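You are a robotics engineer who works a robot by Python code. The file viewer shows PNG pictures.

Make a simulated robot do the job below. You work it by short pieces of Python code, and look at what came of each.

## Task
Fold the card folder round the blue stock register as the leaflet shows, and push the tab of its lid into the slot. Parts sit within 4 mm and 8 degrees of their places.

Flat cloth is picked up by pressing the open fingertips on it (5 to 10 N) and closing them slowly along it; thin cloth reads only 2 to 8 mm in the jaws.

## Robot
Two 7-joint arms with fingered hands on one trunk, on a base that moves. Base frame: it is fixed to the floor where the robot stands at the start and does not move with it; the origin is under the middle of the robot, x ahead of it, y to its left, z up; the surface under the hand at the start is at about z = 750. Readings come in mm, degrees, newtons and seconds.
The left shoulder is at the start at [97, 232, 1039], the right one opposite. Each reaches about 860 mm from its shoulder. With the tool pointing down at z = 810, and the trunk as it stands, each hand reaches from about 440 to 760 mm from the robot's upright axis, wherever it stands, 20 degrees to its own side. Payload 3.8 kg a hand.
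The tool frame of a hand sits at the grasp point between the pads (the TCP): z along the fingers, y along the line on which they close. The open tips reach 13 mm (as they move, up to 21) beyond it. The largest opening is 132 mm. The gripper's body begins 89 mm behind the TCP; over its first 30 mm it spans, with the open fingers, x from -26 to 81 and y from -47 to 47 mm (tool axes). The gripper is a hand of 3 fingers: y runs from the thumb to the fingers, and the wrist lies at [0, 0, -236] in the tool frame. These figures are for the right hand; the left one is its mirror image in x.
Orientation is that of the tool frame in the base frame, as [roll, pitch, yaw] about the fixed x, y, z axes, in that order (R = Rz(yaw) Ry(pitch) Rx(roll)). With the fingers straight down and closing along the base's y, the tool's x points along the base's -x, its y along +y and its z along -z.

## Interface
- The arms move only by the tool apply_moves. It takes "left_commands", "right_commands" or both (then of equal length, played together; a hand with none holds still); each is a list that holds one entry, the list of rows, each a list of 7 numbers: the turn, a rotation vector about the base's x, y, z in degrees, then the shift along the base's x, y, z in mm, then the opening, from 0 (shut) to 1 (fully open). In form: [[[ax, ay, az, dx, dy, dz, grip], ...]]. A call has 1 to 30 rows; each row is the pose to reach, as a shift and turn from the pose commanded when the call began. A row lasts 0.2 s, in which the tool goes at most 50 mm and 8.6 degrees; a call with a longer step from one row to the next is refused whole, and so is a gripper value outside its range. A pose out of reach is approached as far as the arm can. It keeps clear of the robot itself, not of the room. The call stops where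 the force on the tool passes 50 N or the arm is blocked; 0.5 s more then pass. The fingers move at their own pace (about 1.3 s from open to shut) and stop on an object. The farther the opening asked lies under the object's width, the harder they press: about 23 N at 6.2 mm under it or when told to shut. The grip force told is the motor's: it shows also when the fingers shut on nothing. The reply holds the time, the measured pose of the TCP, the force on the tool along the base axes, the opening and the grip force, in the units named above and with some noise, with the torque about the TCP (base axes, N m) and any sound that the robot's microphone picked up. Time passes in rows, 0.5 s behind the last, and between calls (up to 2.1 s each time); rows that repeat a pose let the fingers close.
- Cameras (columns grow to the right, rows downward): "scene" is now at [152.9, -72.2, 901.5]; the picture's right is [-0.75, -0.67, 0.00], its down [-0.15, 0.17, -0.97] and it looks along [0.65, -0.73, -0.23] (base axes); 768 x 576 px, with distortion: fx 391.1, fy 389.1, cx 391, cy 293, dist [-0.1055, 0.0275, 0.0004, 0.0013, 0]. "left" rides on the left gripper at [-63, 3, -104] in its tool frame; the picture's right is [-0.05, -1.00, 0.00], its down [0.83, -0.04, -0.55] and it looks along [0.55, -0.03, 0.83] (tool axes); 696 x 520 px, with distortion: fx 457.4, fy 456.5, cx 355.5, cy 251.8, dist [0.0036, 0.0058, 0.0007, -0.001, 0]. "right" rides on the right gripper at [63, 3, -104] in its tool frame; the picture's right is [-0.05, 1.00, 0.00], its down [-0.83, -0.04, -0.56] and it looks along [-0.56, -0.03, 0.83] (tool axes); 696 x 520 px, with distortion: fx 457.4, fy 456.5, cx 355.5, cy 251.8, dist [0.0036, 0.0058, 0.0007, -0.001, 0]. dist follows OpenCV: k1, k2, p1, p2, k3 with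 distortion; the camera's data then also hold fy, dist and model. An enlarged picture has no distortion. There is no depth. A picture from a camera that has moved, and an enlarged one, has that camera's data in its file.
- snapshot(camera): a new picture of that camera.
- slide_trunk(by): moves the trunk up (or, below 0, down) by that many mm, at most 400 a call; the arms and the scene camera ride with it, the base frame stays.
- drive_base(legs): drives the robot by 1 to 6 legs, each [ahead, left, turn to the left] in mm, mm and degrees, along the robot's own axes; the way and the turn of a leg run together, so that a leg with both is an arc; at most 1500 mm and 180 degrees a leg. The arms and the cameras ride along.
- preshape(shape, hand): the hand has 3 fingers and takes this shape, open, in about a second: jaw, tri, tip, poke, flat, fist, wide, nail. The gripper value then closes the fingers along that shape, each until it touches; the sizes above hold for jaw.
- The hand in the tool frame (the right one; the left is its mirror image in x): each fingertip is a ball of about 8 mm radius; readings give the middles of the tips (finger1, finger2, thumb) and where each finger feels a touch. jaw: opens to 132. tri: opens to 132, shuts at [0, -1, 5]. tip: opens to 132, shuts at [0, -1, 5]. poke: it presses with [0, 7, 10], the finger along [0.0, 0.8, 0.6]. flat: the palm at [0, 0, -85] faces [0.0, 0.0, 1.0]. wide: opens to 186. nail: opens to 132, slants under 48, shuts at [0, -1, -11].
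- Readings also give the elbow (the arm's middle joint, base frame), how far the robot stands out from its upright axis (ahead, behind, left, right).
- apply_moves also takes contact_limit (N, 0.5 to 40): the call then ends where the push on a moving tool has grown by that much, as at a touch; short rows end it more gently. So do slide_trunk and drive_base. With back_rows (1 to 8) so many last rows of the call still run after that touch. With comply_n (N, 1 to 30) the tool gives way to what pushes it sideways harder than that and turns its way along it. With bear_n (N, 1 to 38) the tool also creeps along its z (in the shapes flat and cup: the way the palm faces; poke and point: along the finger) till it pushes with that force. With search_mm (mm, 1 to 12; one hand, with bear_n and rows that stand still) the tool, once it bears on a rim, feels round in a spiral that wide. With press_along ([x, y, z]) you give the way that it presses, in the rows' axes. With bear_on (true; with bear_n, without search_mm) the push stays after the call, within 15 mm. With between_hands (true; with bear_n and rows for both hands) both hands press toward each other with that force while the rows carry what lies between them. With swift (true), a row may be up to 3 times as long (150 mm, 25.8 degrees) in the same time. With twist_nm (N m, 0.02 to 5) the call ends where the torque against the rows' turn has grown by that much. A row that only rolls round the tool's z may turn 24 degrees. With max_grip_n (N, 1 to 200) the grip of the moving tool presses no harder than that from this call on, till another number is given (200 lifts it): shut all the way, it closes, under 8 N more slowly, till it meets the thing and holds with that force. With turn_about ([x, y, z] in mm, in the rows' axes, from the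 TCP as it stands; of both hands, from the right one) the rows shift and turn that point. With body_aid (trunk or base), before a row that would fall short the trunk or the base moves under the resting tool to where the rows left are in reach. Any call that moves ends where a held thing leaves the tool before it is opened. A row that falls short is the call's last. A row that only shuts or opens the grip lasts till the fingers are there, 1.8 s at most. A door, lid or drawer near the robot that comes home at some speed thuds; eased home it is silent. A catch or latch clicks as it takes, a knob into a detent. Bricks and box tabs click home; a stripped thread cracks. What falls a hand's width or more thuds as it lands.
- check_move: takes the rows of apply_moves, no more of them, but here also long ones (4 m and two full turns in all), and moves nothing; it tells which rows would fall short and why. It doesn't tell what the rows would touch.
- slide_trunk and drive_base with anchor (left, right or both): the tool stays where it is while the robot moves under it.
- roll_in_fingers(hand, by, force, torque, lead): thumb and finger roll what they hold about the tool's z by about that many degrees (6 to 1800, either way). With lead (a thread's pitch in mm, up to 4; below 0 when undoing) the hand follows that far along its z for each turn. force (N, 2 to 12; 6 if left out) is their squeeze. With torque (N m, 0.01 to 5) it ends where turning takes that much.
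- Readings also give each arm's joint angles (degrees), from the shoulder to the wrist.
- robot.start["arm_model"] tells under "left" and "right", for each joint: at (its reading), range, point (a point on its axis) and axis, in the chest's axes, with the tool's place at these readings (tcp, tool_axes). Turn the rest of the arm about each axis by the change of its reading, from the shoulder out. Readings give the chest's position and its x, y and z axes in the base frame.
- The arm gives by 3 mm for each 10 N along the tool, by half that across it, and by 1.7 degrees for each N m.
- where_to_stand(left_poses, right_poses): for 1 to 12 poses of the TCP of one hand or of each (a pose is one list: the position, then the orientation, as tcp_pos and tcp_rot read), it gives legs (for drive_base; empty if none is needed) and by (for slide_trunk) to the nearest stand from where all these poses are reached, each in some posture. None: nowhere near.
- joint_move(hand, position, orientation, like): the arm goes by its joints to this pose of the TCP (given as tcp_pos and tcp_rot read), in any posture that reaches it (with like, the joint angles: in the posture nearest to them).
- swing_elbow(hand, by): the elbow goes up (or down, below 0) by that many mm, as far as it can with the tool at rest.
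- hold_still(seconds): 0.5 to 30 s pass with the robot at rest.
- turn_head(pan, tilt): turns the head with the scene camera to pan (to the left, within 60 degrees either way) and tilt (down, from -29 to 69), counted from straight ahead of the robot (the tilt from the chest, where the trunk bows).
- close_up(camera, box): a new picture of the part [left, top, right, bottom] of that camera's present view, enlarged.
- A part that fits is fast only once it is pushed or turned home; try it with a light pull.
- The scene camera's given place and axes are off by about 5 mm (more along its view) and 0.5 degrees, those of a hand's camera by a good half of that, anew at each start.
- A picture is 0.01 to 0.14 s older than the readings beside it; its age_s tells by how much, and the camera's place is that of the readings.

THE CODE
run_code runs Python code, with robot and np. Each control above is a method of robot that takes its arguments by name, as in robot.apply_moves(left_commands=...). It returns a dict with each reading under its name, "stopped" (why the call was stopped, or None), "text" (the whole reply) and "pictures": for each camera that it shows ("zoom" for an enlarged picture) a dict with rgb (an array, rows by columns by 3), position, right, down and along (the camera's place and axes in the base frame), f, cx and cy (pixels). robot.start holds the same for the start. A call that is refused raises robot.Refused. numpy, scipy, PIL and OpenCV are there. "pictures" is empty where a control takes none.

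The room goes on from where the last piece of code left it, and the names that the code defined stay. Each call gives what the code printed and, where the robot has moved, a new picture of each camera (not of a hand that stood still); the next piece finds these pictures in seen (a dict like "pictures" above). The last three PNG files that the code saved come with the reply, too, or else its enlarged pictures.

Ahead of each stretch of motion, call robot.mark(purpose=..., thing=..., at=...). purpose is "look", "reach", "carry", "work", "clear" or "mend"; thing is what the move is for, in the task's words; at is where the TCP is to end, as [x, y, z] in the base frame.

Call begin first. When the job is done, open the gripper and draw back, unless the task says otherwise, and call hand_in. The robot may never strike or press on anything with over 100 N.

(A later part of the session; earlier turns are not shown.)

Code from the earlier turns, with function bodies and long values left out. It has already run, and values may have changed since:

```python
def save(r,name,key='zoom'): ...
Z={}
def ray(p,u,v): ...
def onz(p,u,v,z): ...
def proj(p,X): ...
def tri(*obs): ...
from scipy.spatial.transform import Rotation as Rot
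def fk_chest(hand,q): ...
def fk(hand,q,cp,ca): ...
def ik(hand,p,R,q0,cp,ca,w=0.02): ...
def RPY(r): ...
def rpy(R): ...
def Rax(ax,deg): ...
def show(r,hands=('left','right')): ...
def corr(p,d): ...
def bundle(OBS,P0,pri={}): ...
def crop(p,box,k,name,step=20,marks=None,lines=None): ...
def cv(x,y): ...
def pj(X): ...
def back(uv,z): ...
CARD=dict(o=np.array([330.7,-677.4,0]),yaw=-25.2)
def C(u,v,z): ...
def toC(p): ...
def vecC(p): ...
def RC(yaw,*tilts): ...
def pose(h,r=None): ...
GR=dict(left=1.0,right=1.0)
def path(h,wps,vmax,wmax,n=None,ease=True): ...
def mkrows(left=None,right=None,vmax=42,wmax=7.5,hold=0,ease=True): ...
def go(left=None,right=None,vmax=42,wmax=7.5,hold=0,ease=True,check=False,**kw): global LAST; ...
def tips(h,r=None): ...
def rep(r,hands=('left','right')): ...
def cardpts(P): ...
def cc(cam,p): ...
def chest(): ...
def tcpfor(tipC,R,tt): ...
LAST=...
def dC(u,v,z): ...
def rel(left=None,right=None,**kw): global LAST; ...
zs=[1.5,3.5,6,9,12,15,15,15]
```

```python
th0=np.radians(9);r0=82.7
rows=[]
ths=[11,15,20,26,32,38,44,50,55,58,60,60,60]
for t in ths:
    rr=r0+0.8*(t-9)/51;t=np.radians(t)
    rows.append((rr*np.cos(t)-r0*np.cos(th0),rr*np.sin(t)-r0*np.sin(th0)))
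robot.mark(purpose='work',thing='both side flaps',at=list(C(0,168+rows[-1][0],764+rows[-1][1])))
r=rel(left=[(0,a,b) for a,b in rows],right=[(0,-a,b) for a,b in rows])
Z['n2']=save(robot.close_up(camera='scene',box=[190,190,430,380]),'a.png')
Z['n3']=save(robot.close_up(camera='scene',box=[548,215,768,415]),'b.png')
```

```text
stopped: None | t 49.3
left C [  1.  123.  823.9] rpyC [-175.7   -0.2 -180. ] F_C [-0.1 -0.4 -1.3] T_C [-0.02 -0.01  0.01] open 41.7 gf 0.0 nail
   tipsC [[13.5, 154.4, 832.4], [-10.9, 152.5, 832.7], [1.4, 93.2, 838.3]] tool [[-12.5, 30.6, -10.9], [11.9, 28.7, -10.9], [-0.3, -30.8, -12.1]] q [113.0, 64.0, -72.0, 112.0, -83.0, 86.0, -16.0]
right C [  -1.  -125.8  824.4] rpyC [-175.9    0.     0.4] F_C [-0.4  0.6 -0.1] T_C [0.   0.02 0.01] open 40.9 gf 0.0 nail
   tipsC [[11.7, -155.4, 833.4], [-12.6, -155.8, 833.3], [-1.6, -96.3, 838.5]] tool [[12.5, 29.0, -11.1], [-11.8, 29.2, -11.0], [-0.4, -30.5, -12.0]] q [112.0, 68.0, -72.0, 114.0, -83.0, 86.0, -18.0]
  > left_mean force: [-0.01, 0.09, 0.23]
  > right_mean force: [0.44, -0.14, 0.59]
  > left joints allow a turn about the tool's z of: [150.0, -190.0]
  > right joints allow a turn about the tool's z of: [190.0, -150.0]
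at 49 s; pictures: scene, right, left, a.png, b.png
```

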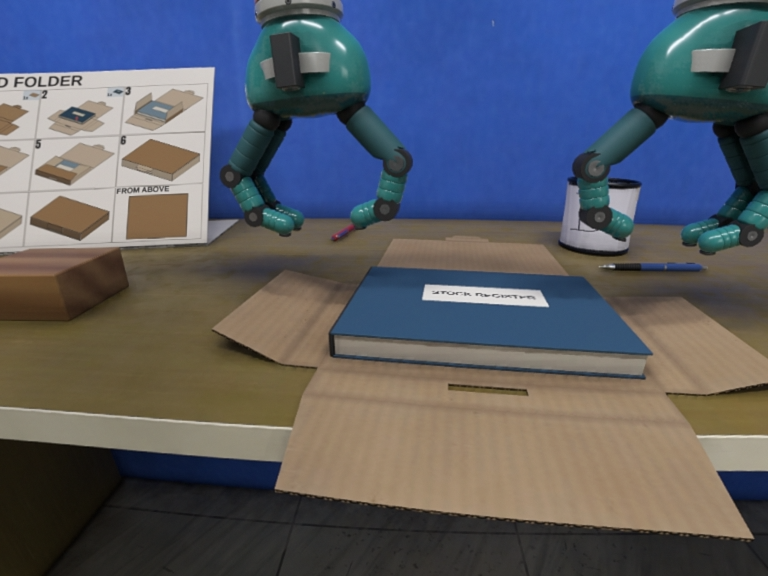

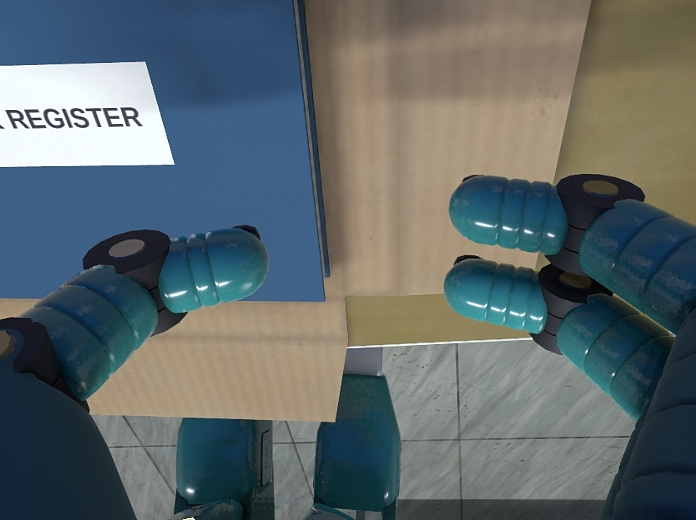

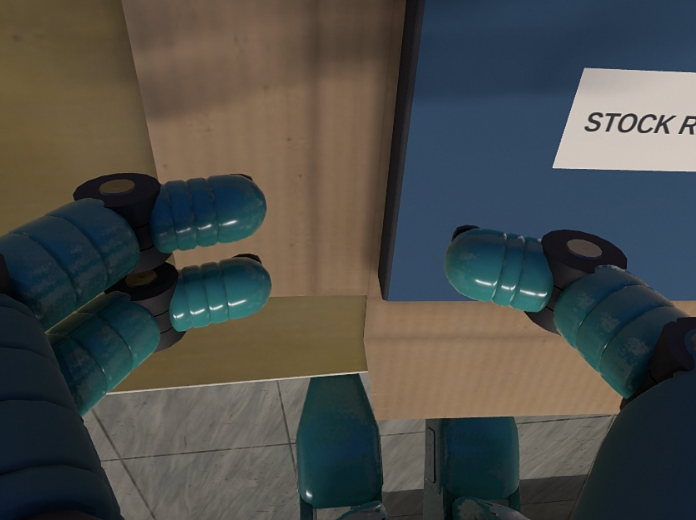

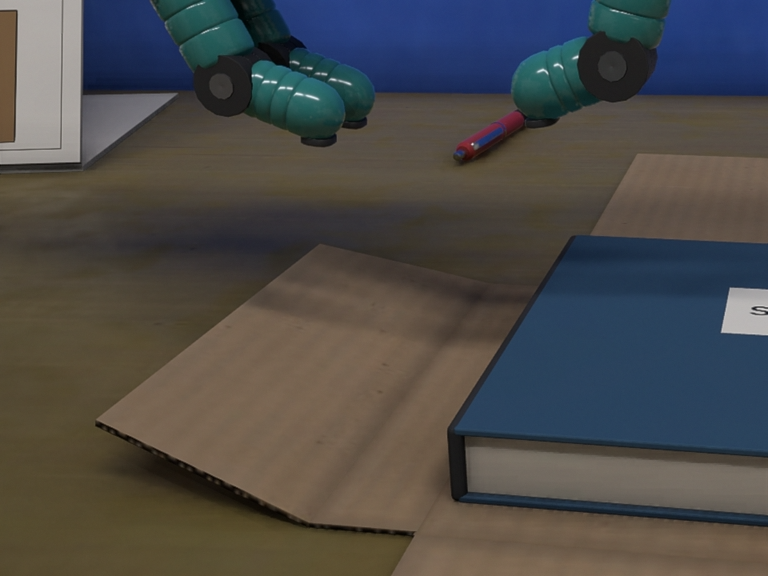

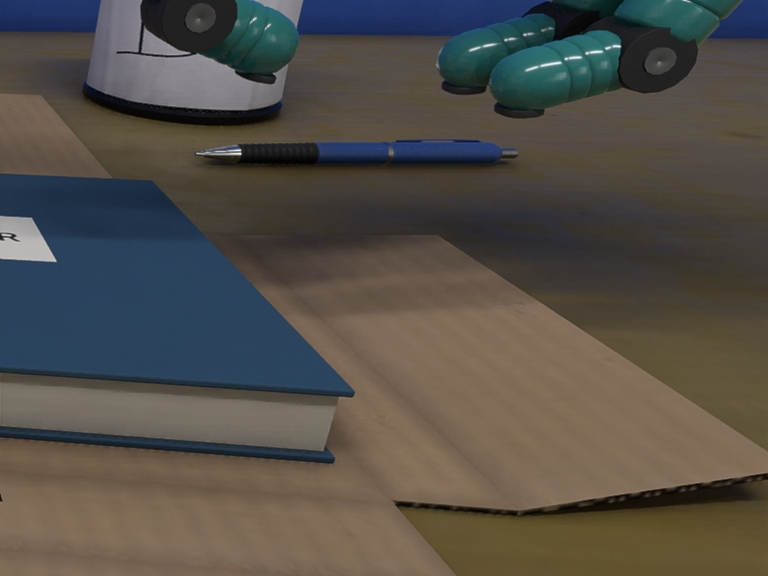

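```python
def onu(p,u_,v_,uval):
    o,w=ray(p,u_,v_);o=toC(o);w=vecC(w);return o+w*(uval-o[0])/w[0]
def onv(p,u_,v_,vval):
    o,w=ray(p,u_,v_);o=toC(o);w=vecC(w);return o+w*(vval-o[1])/w[1]
qa,qb=cc('scene',Z['n2']),cc('scene',Z['n3'])
print('b',toC(onz(qa,414,532,751.9)),'h',toC(onz(qb,395,501,751.9)))
print('left a',onu(qa,96,422,-68.3),'c',onu(qa,320,243,68.3),'b2',onu(qa,306,521,-81.1))
print('right j',onu(qb,436,235,68.3),'h2',onu(qb,521,510,-81.1))
ql,qr=cc('left',seen['left']),cc('right',seen['right'])
for z in (756,758,760,762): print(z,toC(onz(qr,590,5,z)),toC(onz(qr,556,170,z)))
print('h',toC(onz(qr,347,296,751.9)),'b',toC(onz(ql,366,296,751.9)))
print('book',toC(onz(qr,324,301,772)),toC(onz(ql,382,300,772)))
```

```text
b [-81.24 109.95 751.9 ] h [ -81.07 -111.52  751.9 ]
left a [-68.3  193.42 767.15] c [ 68.3  192.97 768.22] b2 [-81.1  135.84 752.37]
right j [  68.3  -195.47  760.27] h2 [ -81.1  -136.84  752.29]
756 [  43.22 -197.16  756.  ] [ -12.99 -197.36  756.  ]
758 [  43.44 -196.44  758.  ] [ -12.1  -196.63  758.  ]
760 [  43.66 -195.72  760.  ] [ -11.22 -195.91  760.  ]
762 [  43.88 -194.99  762.  ] [ -10.33 -195.18  762.  ]
h [ -79.86 -112.03  751.9 ] b [-82.5 109.9 751.9]
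book [ -66.37 -104.5   772.  ] [-68.08 105.49 772.  ]
at 49 s; pictures: none, as the robot has not moved
```

```python
def RS(h,tilt): return RC(180,([1,0,0],-tilt)) if h=='left' else RC(0,([1,0,0],tilt))
FT=np.array([0,23,-11.2])
def wpS(h,u,v,z,tilt,g=None,tt=None):
    s=1 if h=='left' else -1;R=RS(h,tilt)
    return (tcpfor((u,s*v,z),R,FT if tt is None else tt),R,g)
robot.mark(purpose='mend',thing='both side flaps',at=list(wpS('left',25,205,760,12)[0]))
r=go(left=[wpS('left',22,207,795,11,0.25),wpS('left',25,209,768,12,0.25),wpS('left',25,205,760.2,12,0.25)],
     right=[wpS('right',-22,209,795,8,0.25),wpS('right',-25,211,768,8,0.25),wpS('right',-25,208,759.5,8,0.25)],vmax=16,hold=1)
Z['n2']=save(robot.close_up(camera='scene',box=[190,260,350,380]),'a.png')
Z['n3']=save(robot.close_up(camera='scene',box=[608,285,768,405]),'b.png')
```

```text
stopped: None | t 51.5
left C [ 25.9 180.2 754.9] rpyC [-168.2    0.2 -180. ] F_C [ 0.   0.  -0.9] T_C [-0.01 -0.03  0.01] open 32.4 gf 0.0 nail
   tipsC [[37.9, 206.1, 760.8], [13.4, 207.6, 760.6], [25.9, 158.0, 772.3]] tool [[-12.0, 24.2, -11.0], [12.5, 25.7, -11.2], [0.0, -25.3, -12.5]] q [100.0, 72.0, -72.0, 109.0, -86.0, 72.0, -31.0]
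right C [ -23.9 -183.   749.7] rpyC [-172.1    0.1   -0.3] F_C [-0.2  0.2  0.6] T_C [-0.02 -0.02 -0.01] open 32.5 gf 0.1 nail
   tipsC [[-11.9, -208.3, 757.0], [-36.5, -209.4, 757.5], [-23.1, -159.8, 765.6]] tool [[12.1, 24.0, -10.7], [-12.5, 25.2, -11.3], [0.6, -25.1, -12.6]] q [100.0, 79.0, -74.0, 121.0, -90.0, 72.0, -24.0]
  > left joints allow a turn about the tool's z of: [140.0, -200.0]
  > right joints allow a turn about the tool's z of: [190.0, -140.0]
at 52 s; pictures: scene, right, left, a.png, b.png
```

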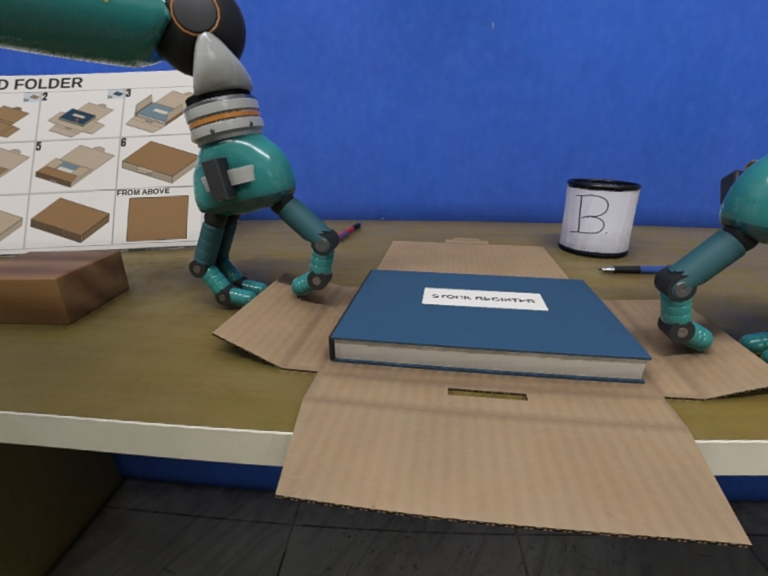

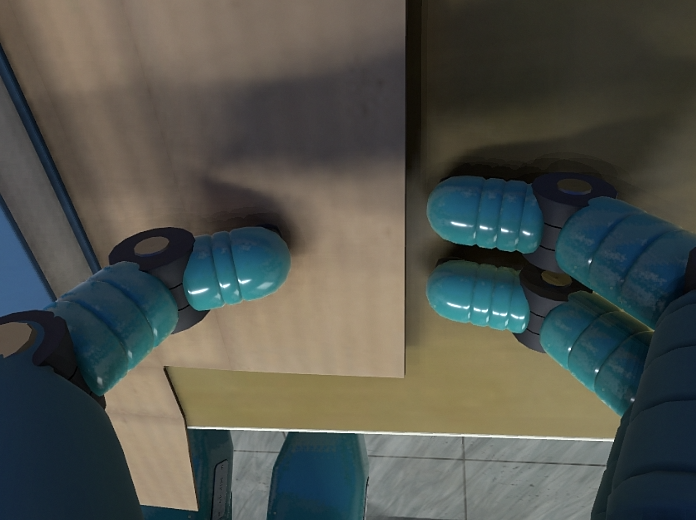

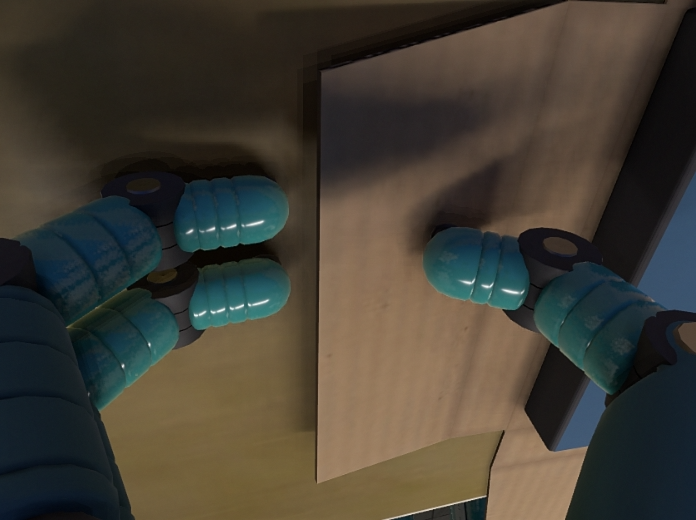

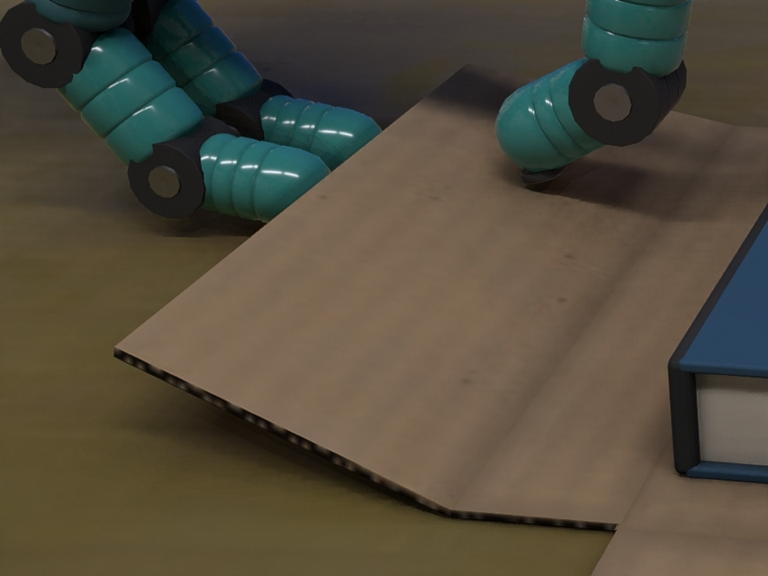

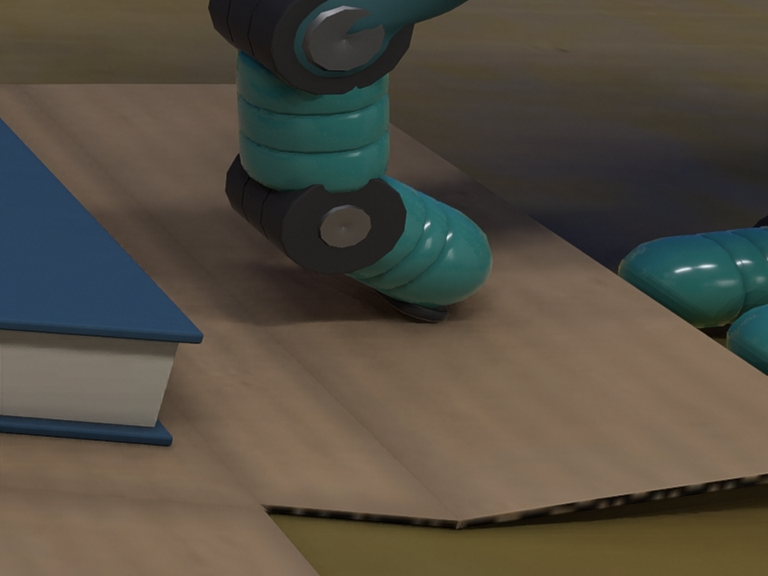

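```python
def ballS(al,ph,d=None,gam=None,rb=7.6):
    a=np.radians(al);ps=np.radians(al+ph)
    H2=np.array([110.3,751.2])+26.1*np.array([np.cos(a),np.sin(a)]);t=np.array([np.cos(ps),np.sin(ps)]);n=np.array([np.sin(ps),-np.cos(ps)])
    if gam is None: return H2+d*t+(rb+.75)*n
    g=np.radians(gam);return H2+59.6*t+.75*n+rb*np.array([np.cos(g),-np.sin(g)])
FT=np.array([0,24.8,-11.1])
Ls=[(200,760.3),(195,760.1),(190,760.3)]+[tuple(ballS(a,f,53-0.135*(a+f-19))) for a,f in[(6,20),(13,22),(21,24),(30,26),(39,28),(48,29),(56,30),(63,31),(68,32),(70,32)]]
Rs=[(206,758.3),(204,758.3),(202.3,758.3)]+[tuple(ballS(a,f,gam=2)-[1,0]) for a,f in[(3,14),(7,22),(13,29),(21,34),(30,37),(39,39),(48,40)]]+[tuple(ballS(a,f,58-0.135*(a+f-90))) for a,f in[(55,41),(60,42),(62,42)]]
print(np.array(Ls).T,np.array(Rs).T)
def direct(left=None,right=None,hold=0,check=False,**kw):
    """each row an absolute (pos,R,grip)"""
    global LAST
    a={}
    for h,W in(('left',left),('right',right)):
        if not W: continue
        p0,R0=pose(h);g=GR[h];rows=[]
        for p,R,gg in W:
            g=g if gg is None else gg
            rows.append(np.r_[np.degrees(Rot.from_matrix(R@R0.T).as_rotvec()),p-p0,g].round(3).tolist())
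        a[h+'_commands']=[rows+[rows[-1]]*hold]
    if check: print(robot.check_move(**a)['text'][-700:]);return
    r=robot.apply_moves(**a,**kw);LAST=r
    for k,v in a.items(): GR[k.split('_')[0]]=v[0][-1][6]
    rep(r,[k.split('_')[0] for k in a]);return r
WL=[wpS('left',25,v,z,12) for v,z in Ls];WR=[wpS('right',-25,v+0.8,z,8+4*max(0,i-2)/10) for i,(v,z) in enumerate(Rs)]
robot.mark(purpose='work',thing='both side flaps',at=list(WL[-1][0]))
r=direct(WL,WR,hold=1)
Z['n2']=save(robot.close_up(camera='scene',box=[230,170,490,380]),'a.png')
Z['n3']=save(robot.close_up(camera='scene',box=[508,195,768,415]),'b.png')
```

```text
[[200.   195.   190.   186.7  182.17 175.57 166.67 156.45 146.06 136.29 127.49 121.   118.7 ]
 [760.3  760.1  760.3  769.24 779.39 789.64 799.38 807.18 812.73 816.1  817.81 818.28 818.34]] [[206.   204.   202.3  200.17 195.29 187.12 176.06 163.48 150.3  137.19 127.6  119.8  117.08]
 [758.3  758.3  758.3  769.01 782.35 796.13 808.68 818.55 825.5  829.87 830.33 830.69 830.71]]
stopped: None | t 54.6
left C [ 23.1  92.9 811.1] rpyC [-168.    -0.3  179.9] F_C [-0.2  1.2  1.6] T_C [ 0.05  0.01 -0.01] open 33.2 gf 0.1 nail
   tipsC [[35.5, 119.8, 816.7], [10.5, 118.2, 816.2], [23.2, 70.7, 828.6]] tool [[-12.3, 25.2, -11.1], [12.7, 23.7, -10.2], [0.0, -25.3, -12.5]] q [111.0, 62.0, -71.0, 107.0, -83.0, 79.0, -20.0]
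right C [-25.  -92.5 825.7] rpyC [-168.1   -0.3    0.2] F_C [ 0.6 -0.8  0.5] T_C [ 0.02 -0.   -0.01] open 33.3 gf 0.1 nail
   tipsC [[-12.7, -118.0, 831.6], [-37.4, -119.6, 831.5], [-24.5, -70.6, 843.2]] tool [[12.2, 23.7, -11.0], [-12.5, 25.2, -11.3], [0.6, -25.1, -12.6]] q [111.0, 69.0, -70.0, 120.0, -82.0, 78.0, -13.0]
  > left_touch: [-, [11.0, 18.6, -3.6], -]
  > left joints allow a turn about the tool's z of: [150.0, -190.0]
  > right joints allow a turn about the tool's z of: [180.0, -160.0]
at 55 s; pictures: scene, right, left, a.png, b.png
```

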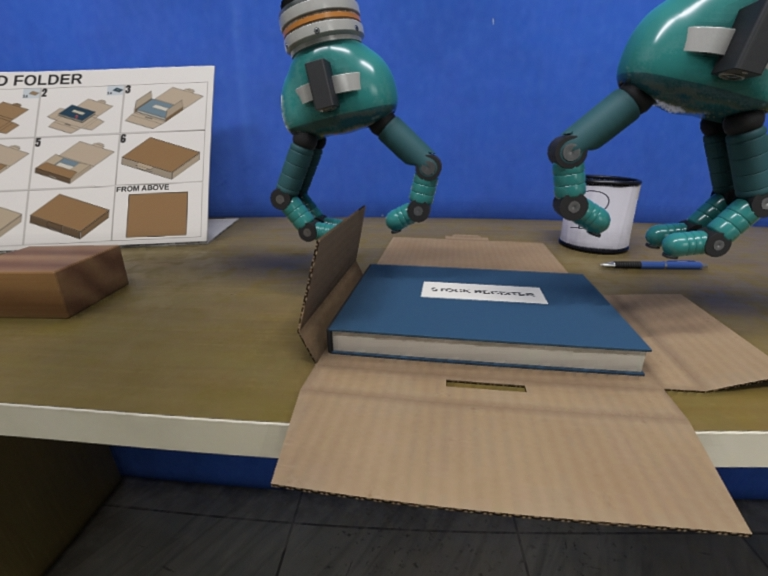

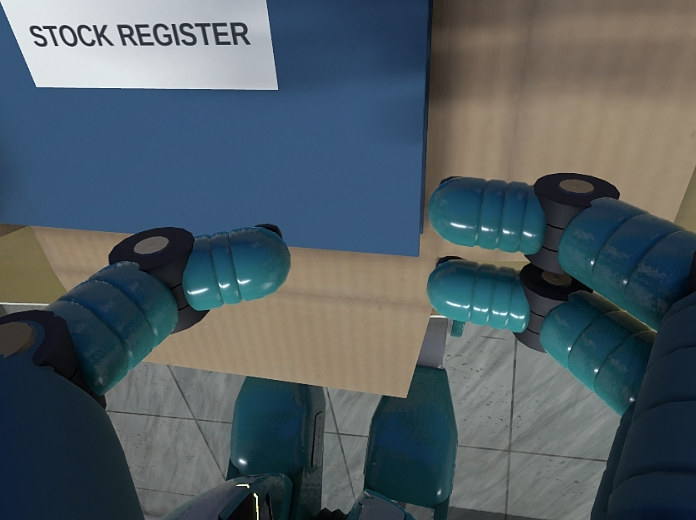

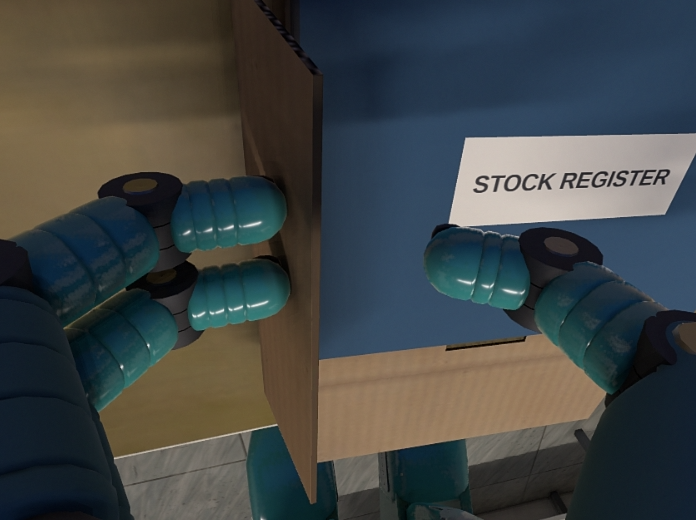

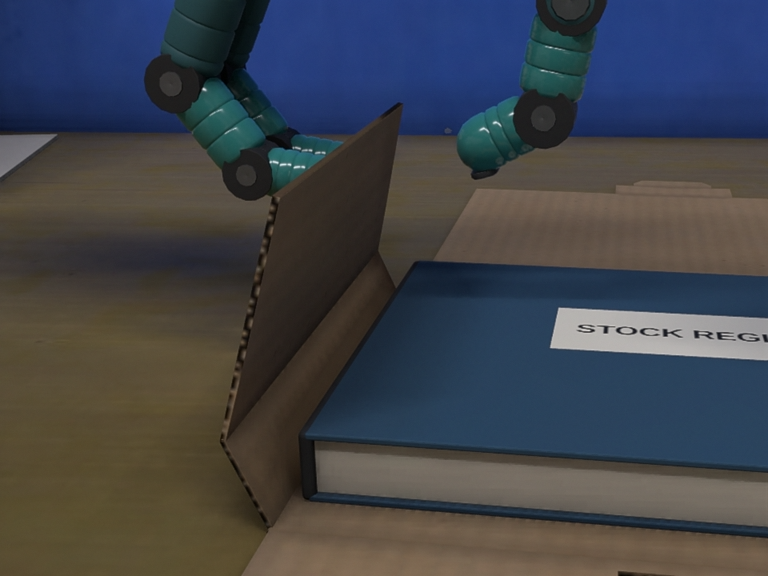

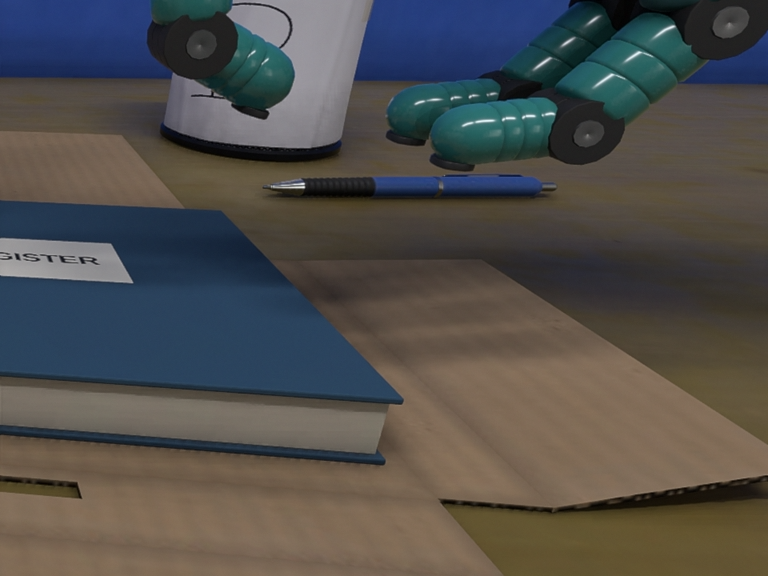

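```python
qa,qb=cc('scene',Z['n2']),cc('scene',Z['n3'])
print('b',toC(onz(qa,269,526,751.2)),'h',toC(onz(qb,440,499,751.9)))
print('left a',onu(qa,275,197,-68.3),'c',onu(qa,401,103,68.3),'b2',onu(qa,224,441,-81.1))
print('right j',onu(qb,482,260,68.3),'h2',onu(qb,554,507,-81.1))
print('book',toC(onz(qa,300,434,772)),toC(onz(qb,403,400,772)))
Ls=[tuple(ballS(a,f,d)) for a,f,d in[(68,39,42),(74,39,42),(80,40,42),(86,41,42),(91,43,41.5),(95,47,41),(97,53,40.5),(98,60,40),(98,67,39.5),(98,73,39),(98,78,38.5),(98,82,38),(98,85,38)]]
print(np.array(Ls).T)
```

```text
b [-78.91 111.76 751.2 ] h [ -81.32 -110.12  751.9 ]
left a [-68.3  107.68 833.25] c [ 68.3  106.94 833.16] b2 [-81.1  120.48 775.65]
right j [  68.3  -195.41  760.18] h2 [ -81.1  -135.44  752.12]
book [-67.99 105.72 772.  ] [ -69.17 -102.5   772.  ]
[[115.78 108.77 101.06  93.51  87.02  80.86  76.22  72.71  70.67  69.45  68.84  68.67  68.28]
 [818.01 818.21 817.45 815.8  812.95 809.02 804.59 799.77 795.33 791.39 788.06 785.4  783.4 ]]
at 55 s; pictures: none, as the robot has not moved
```

```python
WL=[wpS('left',24,v+1,z,12) for v,z in Ls]
Rs=[(124,831),(138,829),(156,825),(174,818),(190,808),(202,796),(209,784),(211,774),(210.5,766),(209,761),(207,759),(205.5,758.3),(205,758.3)]
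WR=[wpS('right',-25+10*min(i,8)/8,v,z,12-4*min(i,8)/8) for i,(v,z) in enumerate(Rs)]
robot.mark(purpose='work',thing='left side flap',at=list(WL[-1][0]))
r=direct(WL,WR,hold=2)
Z['n2']=save(robot.close_up(camera='scene',box=[290,220,490,380]),'a.png')
Z['n3']=save(robot.close_up(camera='scene',box=[608,285,768,405]),'b.png')
```

```text
stopped: None | t 58.3
left C [ 24.6  42.6 777.5] rpyC [-168.    -0.2  179.9] F_C [-0.5 -0.5  2.2] T_C [ 0.04 -0.01  0.  ] open 32.3 gf 0.0 nail
   tipsC [[36.7, 68.9, 782.9], [12.0, 68.0, 782.6], [24.6, 20.5, 795.0]] tool [[-12.0, 24.6, -10.8], [12.7, 23.7, -10.2], [0.0, -25.3, -12.5]] q [110.0, 53.0, -74.0, 103.0, -88.0, 76.0, -16.0]
right C [ -15.4 -178.8  751.8] rpyC [-171.7    0.1    0.1] F_C [0.3 0.  0.7] T_C [-0.03  0.01 -0.02] open 33.3 gf 0.1 nail
   tipsC [[-3.2, -203.8, 759.2], [-27.9, -205.4, 759.4], [-14.9, -155.8, 767.9]] tool [[12.2, 23.7, -11.0], [-12.5, 25.2, -11.3], [0.6, -25.1, -12.6]] q [99.0, 77.0, -73.0, 119.0, -89.0, 73.0, -25.0]
  > left_mean force: [0.24, 0.05, 1.15]
  > left_touch: [[-12.2, 25.7, -3.0], [12.0, 25.8, -3.2], -]
  > right_mean force: [-0.02, -0.34, -0.07]
  > left joints allow a turn about the tool's z of: [150.0, -190.0]
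  > right joints allow a turn about the tool's z of: [190.0, -140.0]
at 58 s; pictures: scene, right, left, a.png, b.png
```

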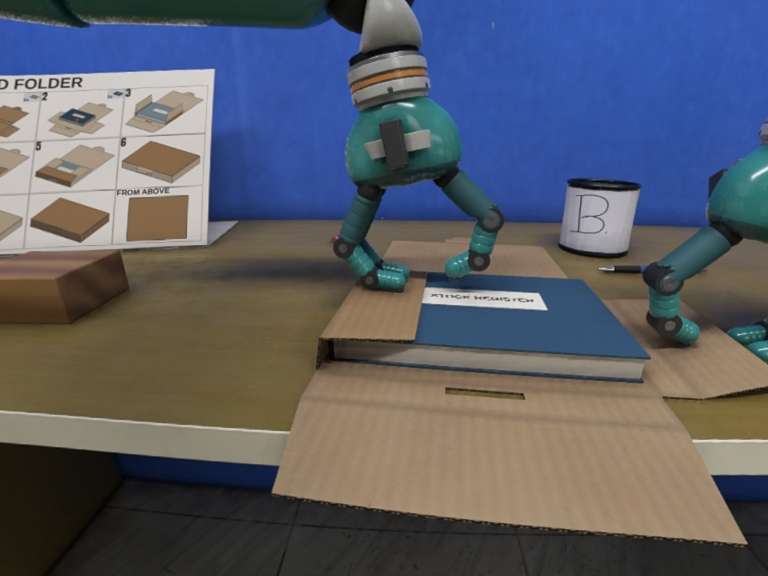

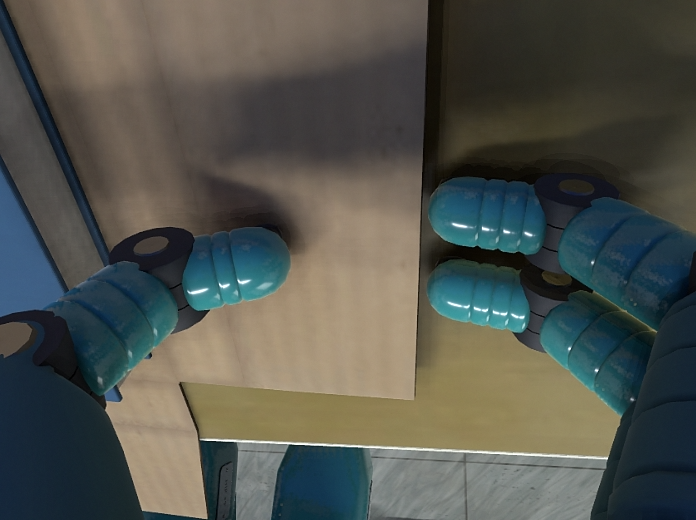

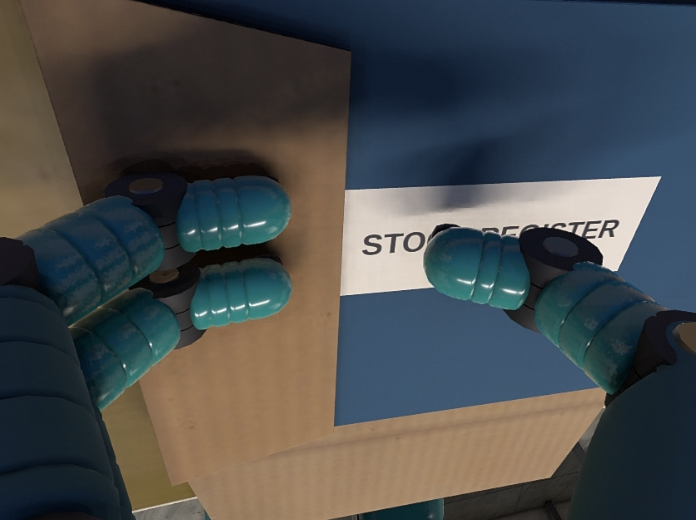

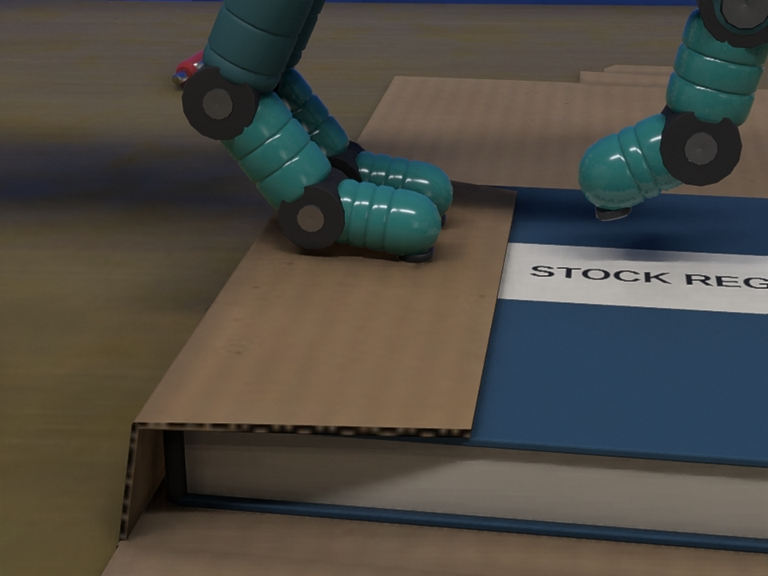

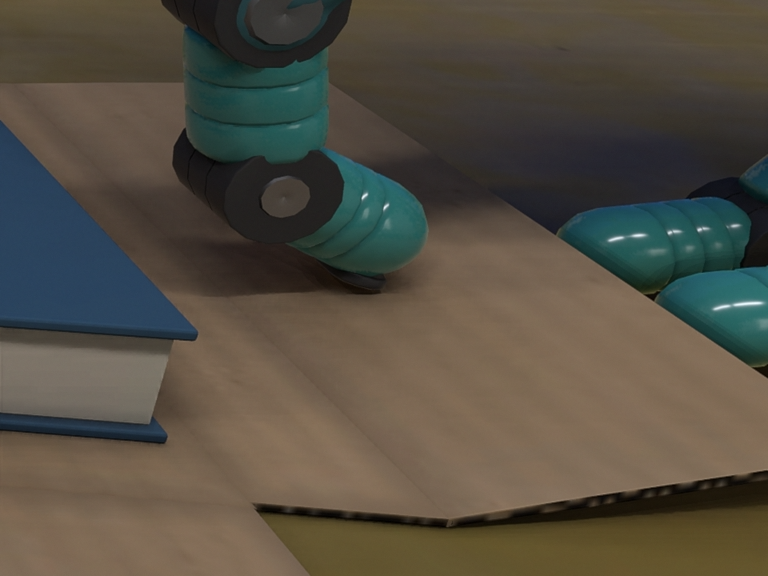

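```python
qa=cc('scene',Z['n2'])
print('wall',onu(qa,124,538,-81.1),onu(qa,134,424,-81.1),'edge',onu(qa,471,431,-68.3),onu(qa,515,190,68.3))
r=rel(left=[(0,0,0)]*2+[(0,-2*k,0) for k in range(1,5)]+[(0,-8,0)]*2,bear_n=7,bear_on=True,press_along=[0,0,-1])
Z['n2']=save(robot.close_up(camera='scene',box=[290,290,430,395]),'a.png')
```

```text
wall [-81.1  110.11 752.92] [-81.1  106.41 777.38] edge [-68.3   46.43 773.76] [ 68.3   46.79 774.56]
stopped: None | t 60.4
left C [ 23.5  36.1 777. ] rpyC [-168.4   -0.1 -180. ] F_C [-0.4  3.6  7.8] T_C [ 0.2  -0.03  0.03] open 33.1 gf 0.0 nail
   tipsC [[35.4, 62.1, 782.1], [12.0, 63.0, 782.3], [23.5, 13.9, 794.3]] tool [[-11.9, 24.4, -10.2], [11.5, 25.3, -10.6], [0.0, -25.3, -12.5]] q [110.0, 51.0, -74.0, 102.0, -89.0, 76.0, -15.0]
  > left_mean force: [0.99, 2.44, 7.81]
  > left_still pressing with: 7
  > left_touch: [[-11.9, 27.2, -3.1], [10.8, 27.2, -3.6], -]
  > right_mean force: [0.05, -0.08, -0.13]
  > left joints allow a turn about the tool's z of: [150.0, -180.0]
at 60 s; pictures: scene, left, a.png
```

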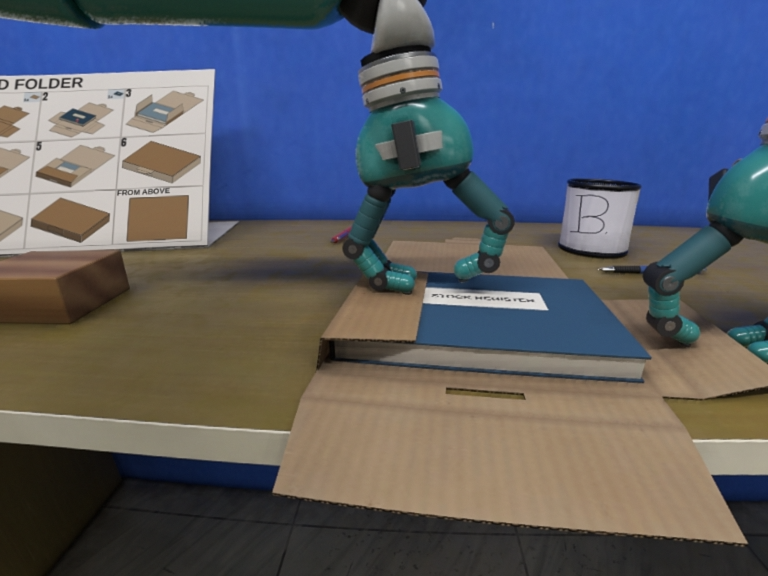

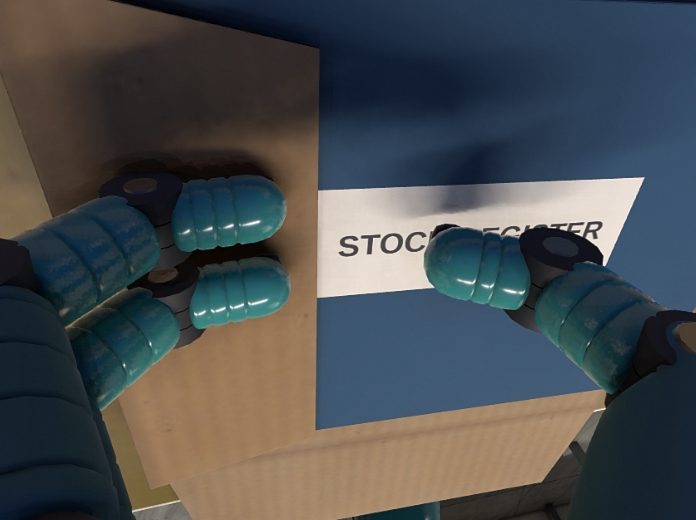

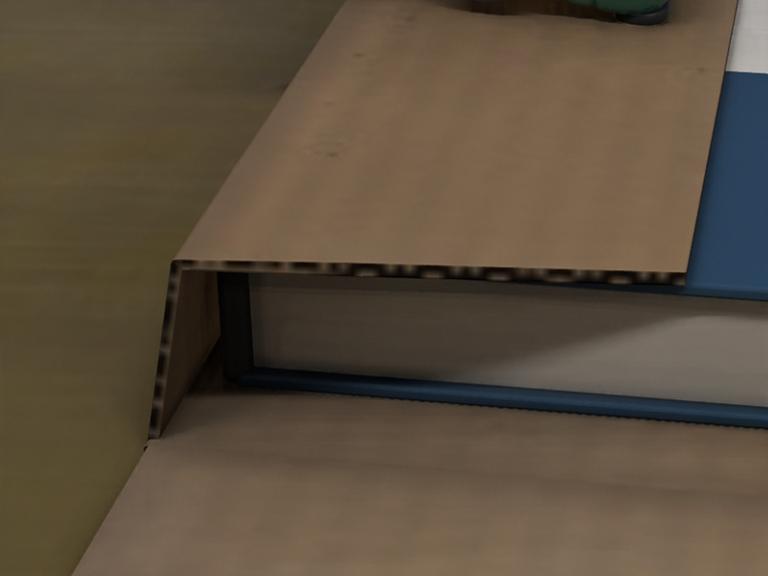

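```python
robot.mark(purpose='mend',thing='right side flap',at=list(pose('right')[0]+dC(0,6,-0.7)))
r=rel(right=[(0,1.0*k,-0.7) for k in range(1,10)],contact_limit=3)
Z['n3']=save(robot.close_up(camera='scene',box=[608,285,768,405]),'b.png')
```

```text
stopped: stopped in row 6 (right hand): the force on the tool changed by as much as was asked; the commanded pose now lies on the row's line, as far along as the tool got | t 62.2
right C [ -16.2 -175.4  751. ] rpyC [-171.7    0.1    0.2] F_C [-0.3 -1.9  2. ] T_C [ 0.   -0.01  0.02] open 34.2 gf 0.0 nail
   tipsC [[-3.8, -201.1, 757.3], [-28.0, -201.3, 757.4], [-15.6, -152.4, 767.1]] tool [[12.3, 24.6, -10.0], [-11.9, 24.7, -10.0], [0.6, -25.1, -12.6]] q [99.0, 77.0, -73.0, 119.0, -90.0, 73.0, -24.0]
  > left_still pressing with: 7
  > left_touch: [[-12.3, 26.9, -3.2], [11.2, 27.8, -4.4], -]
  > right_touch: [[12.6, 22.5, -8.5], [-10.7, 20.9, -8.3], -]
  > right joints allow a turn about the tool's z of: [190.0, -140.0]
  > stopped in row 6 (right hand): the force on the tool changed by as much as was asked; the commanded pose now lies on the row's line, as far along as the tool got
at 62 s; pictures: scene, right, b.png
```

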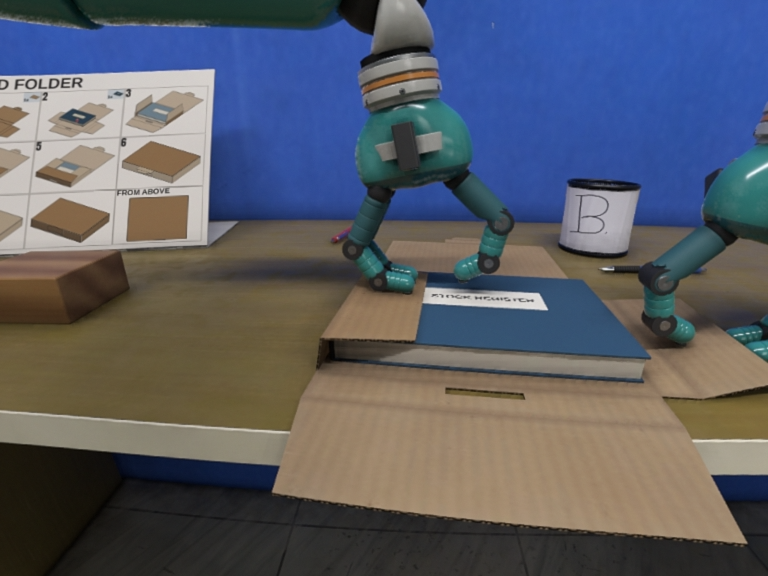

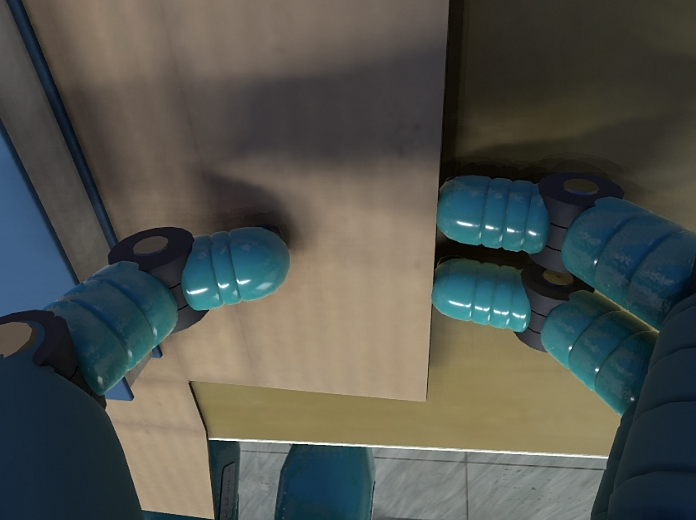

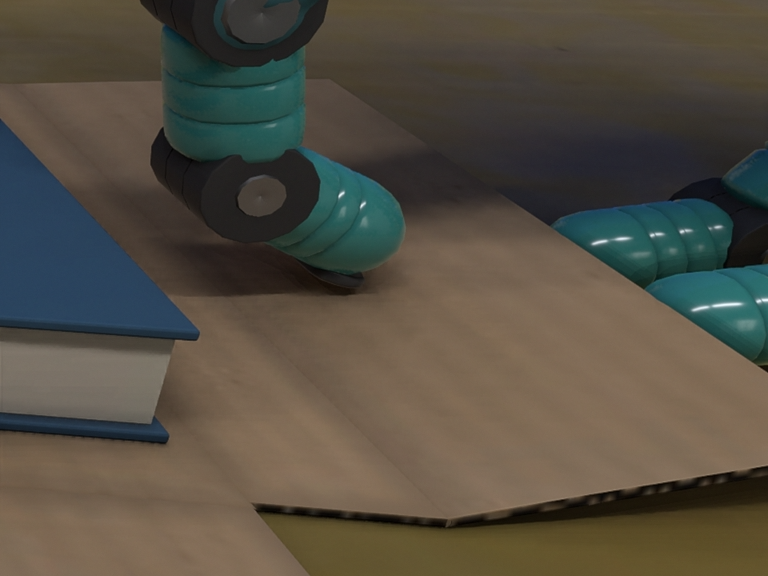

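```python
def edgeS(al,ph):
    a=np.radians(al);ps=np.radians(al+ph)
    return np.array([110.3,751.2])+26.1*np.array([np.cos(a),np.sin(a)])+59.6*np.array([np.cos(ps),np.sin(ps)])
e0=edgeS(0,9)
seq=[(0,10),(0.5,14),(1.5,20),(3,26),(6,33),(11,39),(17,43),(23,46),(26,47),(26,47)]
rows=[(0,-(edgeS(*s)-e0)[0]+1.0,(edgeS(*s)-e0)[1]) for s in seq]
print(np.array(rows).T)
robot.mark(purpose='work',thing='right side flap',at=list(pose('right')[0]+dC(*rows[-1])))
r=rel(right=rows)
Z['n3']=save(robot.close_up(camera='scene',box=[548,215,768,415]),'b.png')
```

```text
[[ 0.    0.    0.    0.    0.    0.    0.    0.    0.    0.  ]
 [ 1.17  2.17  4.42  7.77 13.69 22.04 31.21 40.58 45.08 45.08]
 [ 1.03  5.83 13.2  20.94 30.91 41.31 49.92 56.52 59.11 59.11]]
stopped: None | t 64.4
right C [ -16.3 -130.5  810.5] rpyC [-171.7    0.1    0.1] F_C [-1.1 -1.3  0. ] T_C [ 0.01  0.04 -0.01] open 32.6 gf 0.0 nail
   tipsC [[-4.4, -157.1, 817.7], [-28.3, -155.8, 817.3], [-15.7, -107.5, 826.6]] tool [[11.8, 25.2, -11.0], [-12.1, 24.0, -10.4], [0.6, -25.1, -12.6]] q [107.0, 71.0, -69.0, 119.0, -84.0, 81.0, -18.0]
  > left_still pressing with: 7
  > left_touch: [[-11.8, 27.1, -3.0], [10.9, 26.8, -2.8], -]
  > right_touch: [[11.9, 16.5, -11.5], [-11.1, 16.9, -12.0], -]
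  > right joints allow a turn about the tool's z of: [190.0, -150.0]
at 64 s; pictures: scene, right, b.png
```

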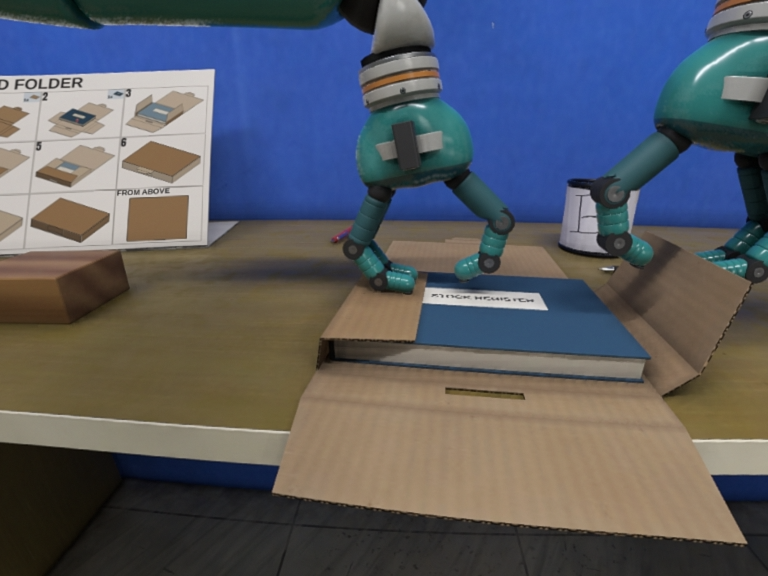

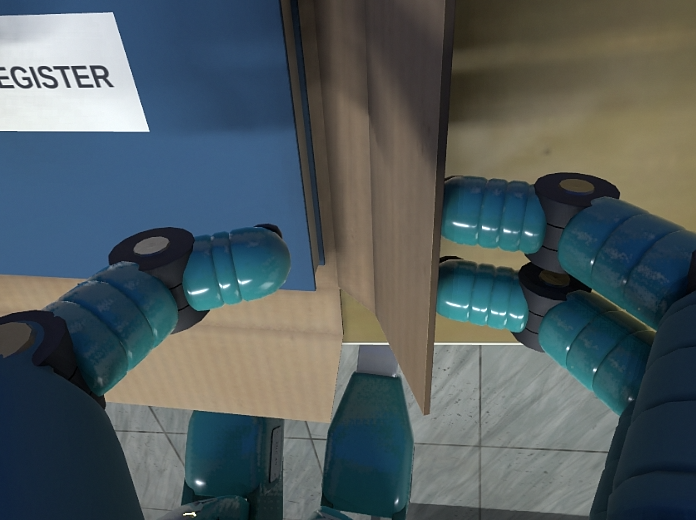

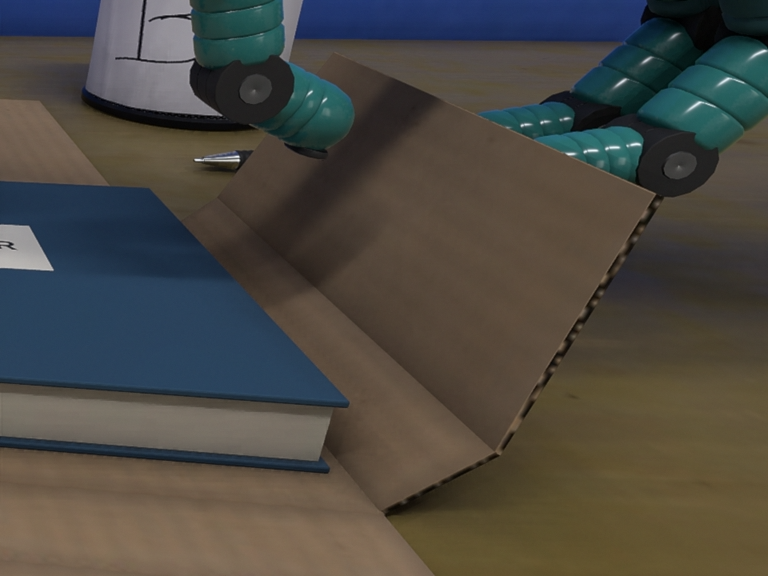

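```python
qb=cc('scene',Z['n3'])
print('h',toC(onz(qb,386,513,751.5)),'h2',onu(qb,498,455,-81.1),'i',onu(qb,657,196,-68.3),'j',onu(qb,336,54,68.3))
def RF(h,tilt,yaw=270): return RC(yaw,([0,1,0],-tilt))
for tilt in (12,20,28):
  for v in (0,45):
    R=RF('left',tilt);print(tilt,v,vecC(R[:,2]),vecC(R[:,1]))
    p=tcpfor((-192,v,743),R,FT);p0,R0=pose('left')
    rows=[np.r_[np.degrees(Rot.from_matrix(RC(225)@R0.T).as_rotvec()),C(-90,40,850)-p0,.25].tolist(),np.r_[np.degrees(Rot.from_matrix(R@R0.T).as_rotvec()),p-p0+[0,0,60],.25].tolist(),np.r_[np.degrees(Rot.from_matrix(R@R0.T).as_rotvec()),p-p0,.25].tolist()]
    print(robot.check_move(left_commands=[rows])['text'][:500])
```

```text
h [ -80.96 -110.6   751.5 ] h2 [ -81.1  -128.45  768.8 ] i [ -68.3  -149.37  824.85] j [  68.3  -149.5   824.58]
12 0 [ 0.21  0.   -0.98] [-0.98  0.   -0.21]
every row is in reach
left fingertips at the last pose, as now bent (base frame): [[162.0, -585.0, 739.0], [152.0, -607.0, 739.0], [201.0, -617.0, 750.0]]
12 45 [ 0.21  0.   -0.98] [-0.98  0.   -0.21]
every row is in reach
left fingertips at the last pose, as now bent (base frame): [[181.0, -544.0, 739.0], [171.0, -566.0, 739.0], [220.0, -576.0, 750.0]]
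20 0 [ 0.34  0.   -0.94] [-0.94  0.   -0.34]
every row is in reach
left fingertips at the last pose, as now bent (base frame): [[162.0, -585.0, 739.0], [152.0, -607.0, 739.0], [199.0, -616.0, 757.0]]
20 45 [ 0.34  0.   -0.94] [-0.94  0.   -0.34]
left hand would fall short: row 2, 3 (row 2: joint 4, 6 at its end (1 is at the shoulder); short by 15.0 mm and 7.0 degrees; another posture of the arm reaches the last pose; with body_aid the robot looks for a place from which the rows are in reach)
left fingertips at the last pose, as now bent (base frame): [[181.0, -544.0, 739.0], [171.0, -566.0, 739.0], [218.0, -575.0, 757.0]]
28 0 [ 0.47  0.   -0.88] [-0.88  0.   -0.47]
left hand would fall short: row 3 (row 3: the arm would meet the robot's body; short by 52.0 mm and 0.0 degrees; the last pose is in reach with the trunk moved by 100.0 mm; with body_aid the robot looks for a place from which the rows are in reach)
left fingertips at the last pose, as now bent (base frame): [[162.0, -585.0, 739.0], [152.0, -607.0, 738.0], [196.0, -614.0, 763.0]]
28 45 [ 0.47  0.   -0.88] [-0.88  0.   -0.47]
left hand would fall short: row 2, 3 (row 2: joint 4, 6 at its end (1 is at the shoulder); short by 31.0 mm and 18.0 degrees; the last pose is in reach with the trunk moved by 100.0 mm; with body_aid the robot looks for a place from which the rows are in reach)
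left fingertips at the last pose, as now bent (base frame): [[181.0, -544.0, 739.0], [171.0, -566.0, 738.0], [216.0, -574.0, 763.0]]
at 64 s; pictures: scene
```

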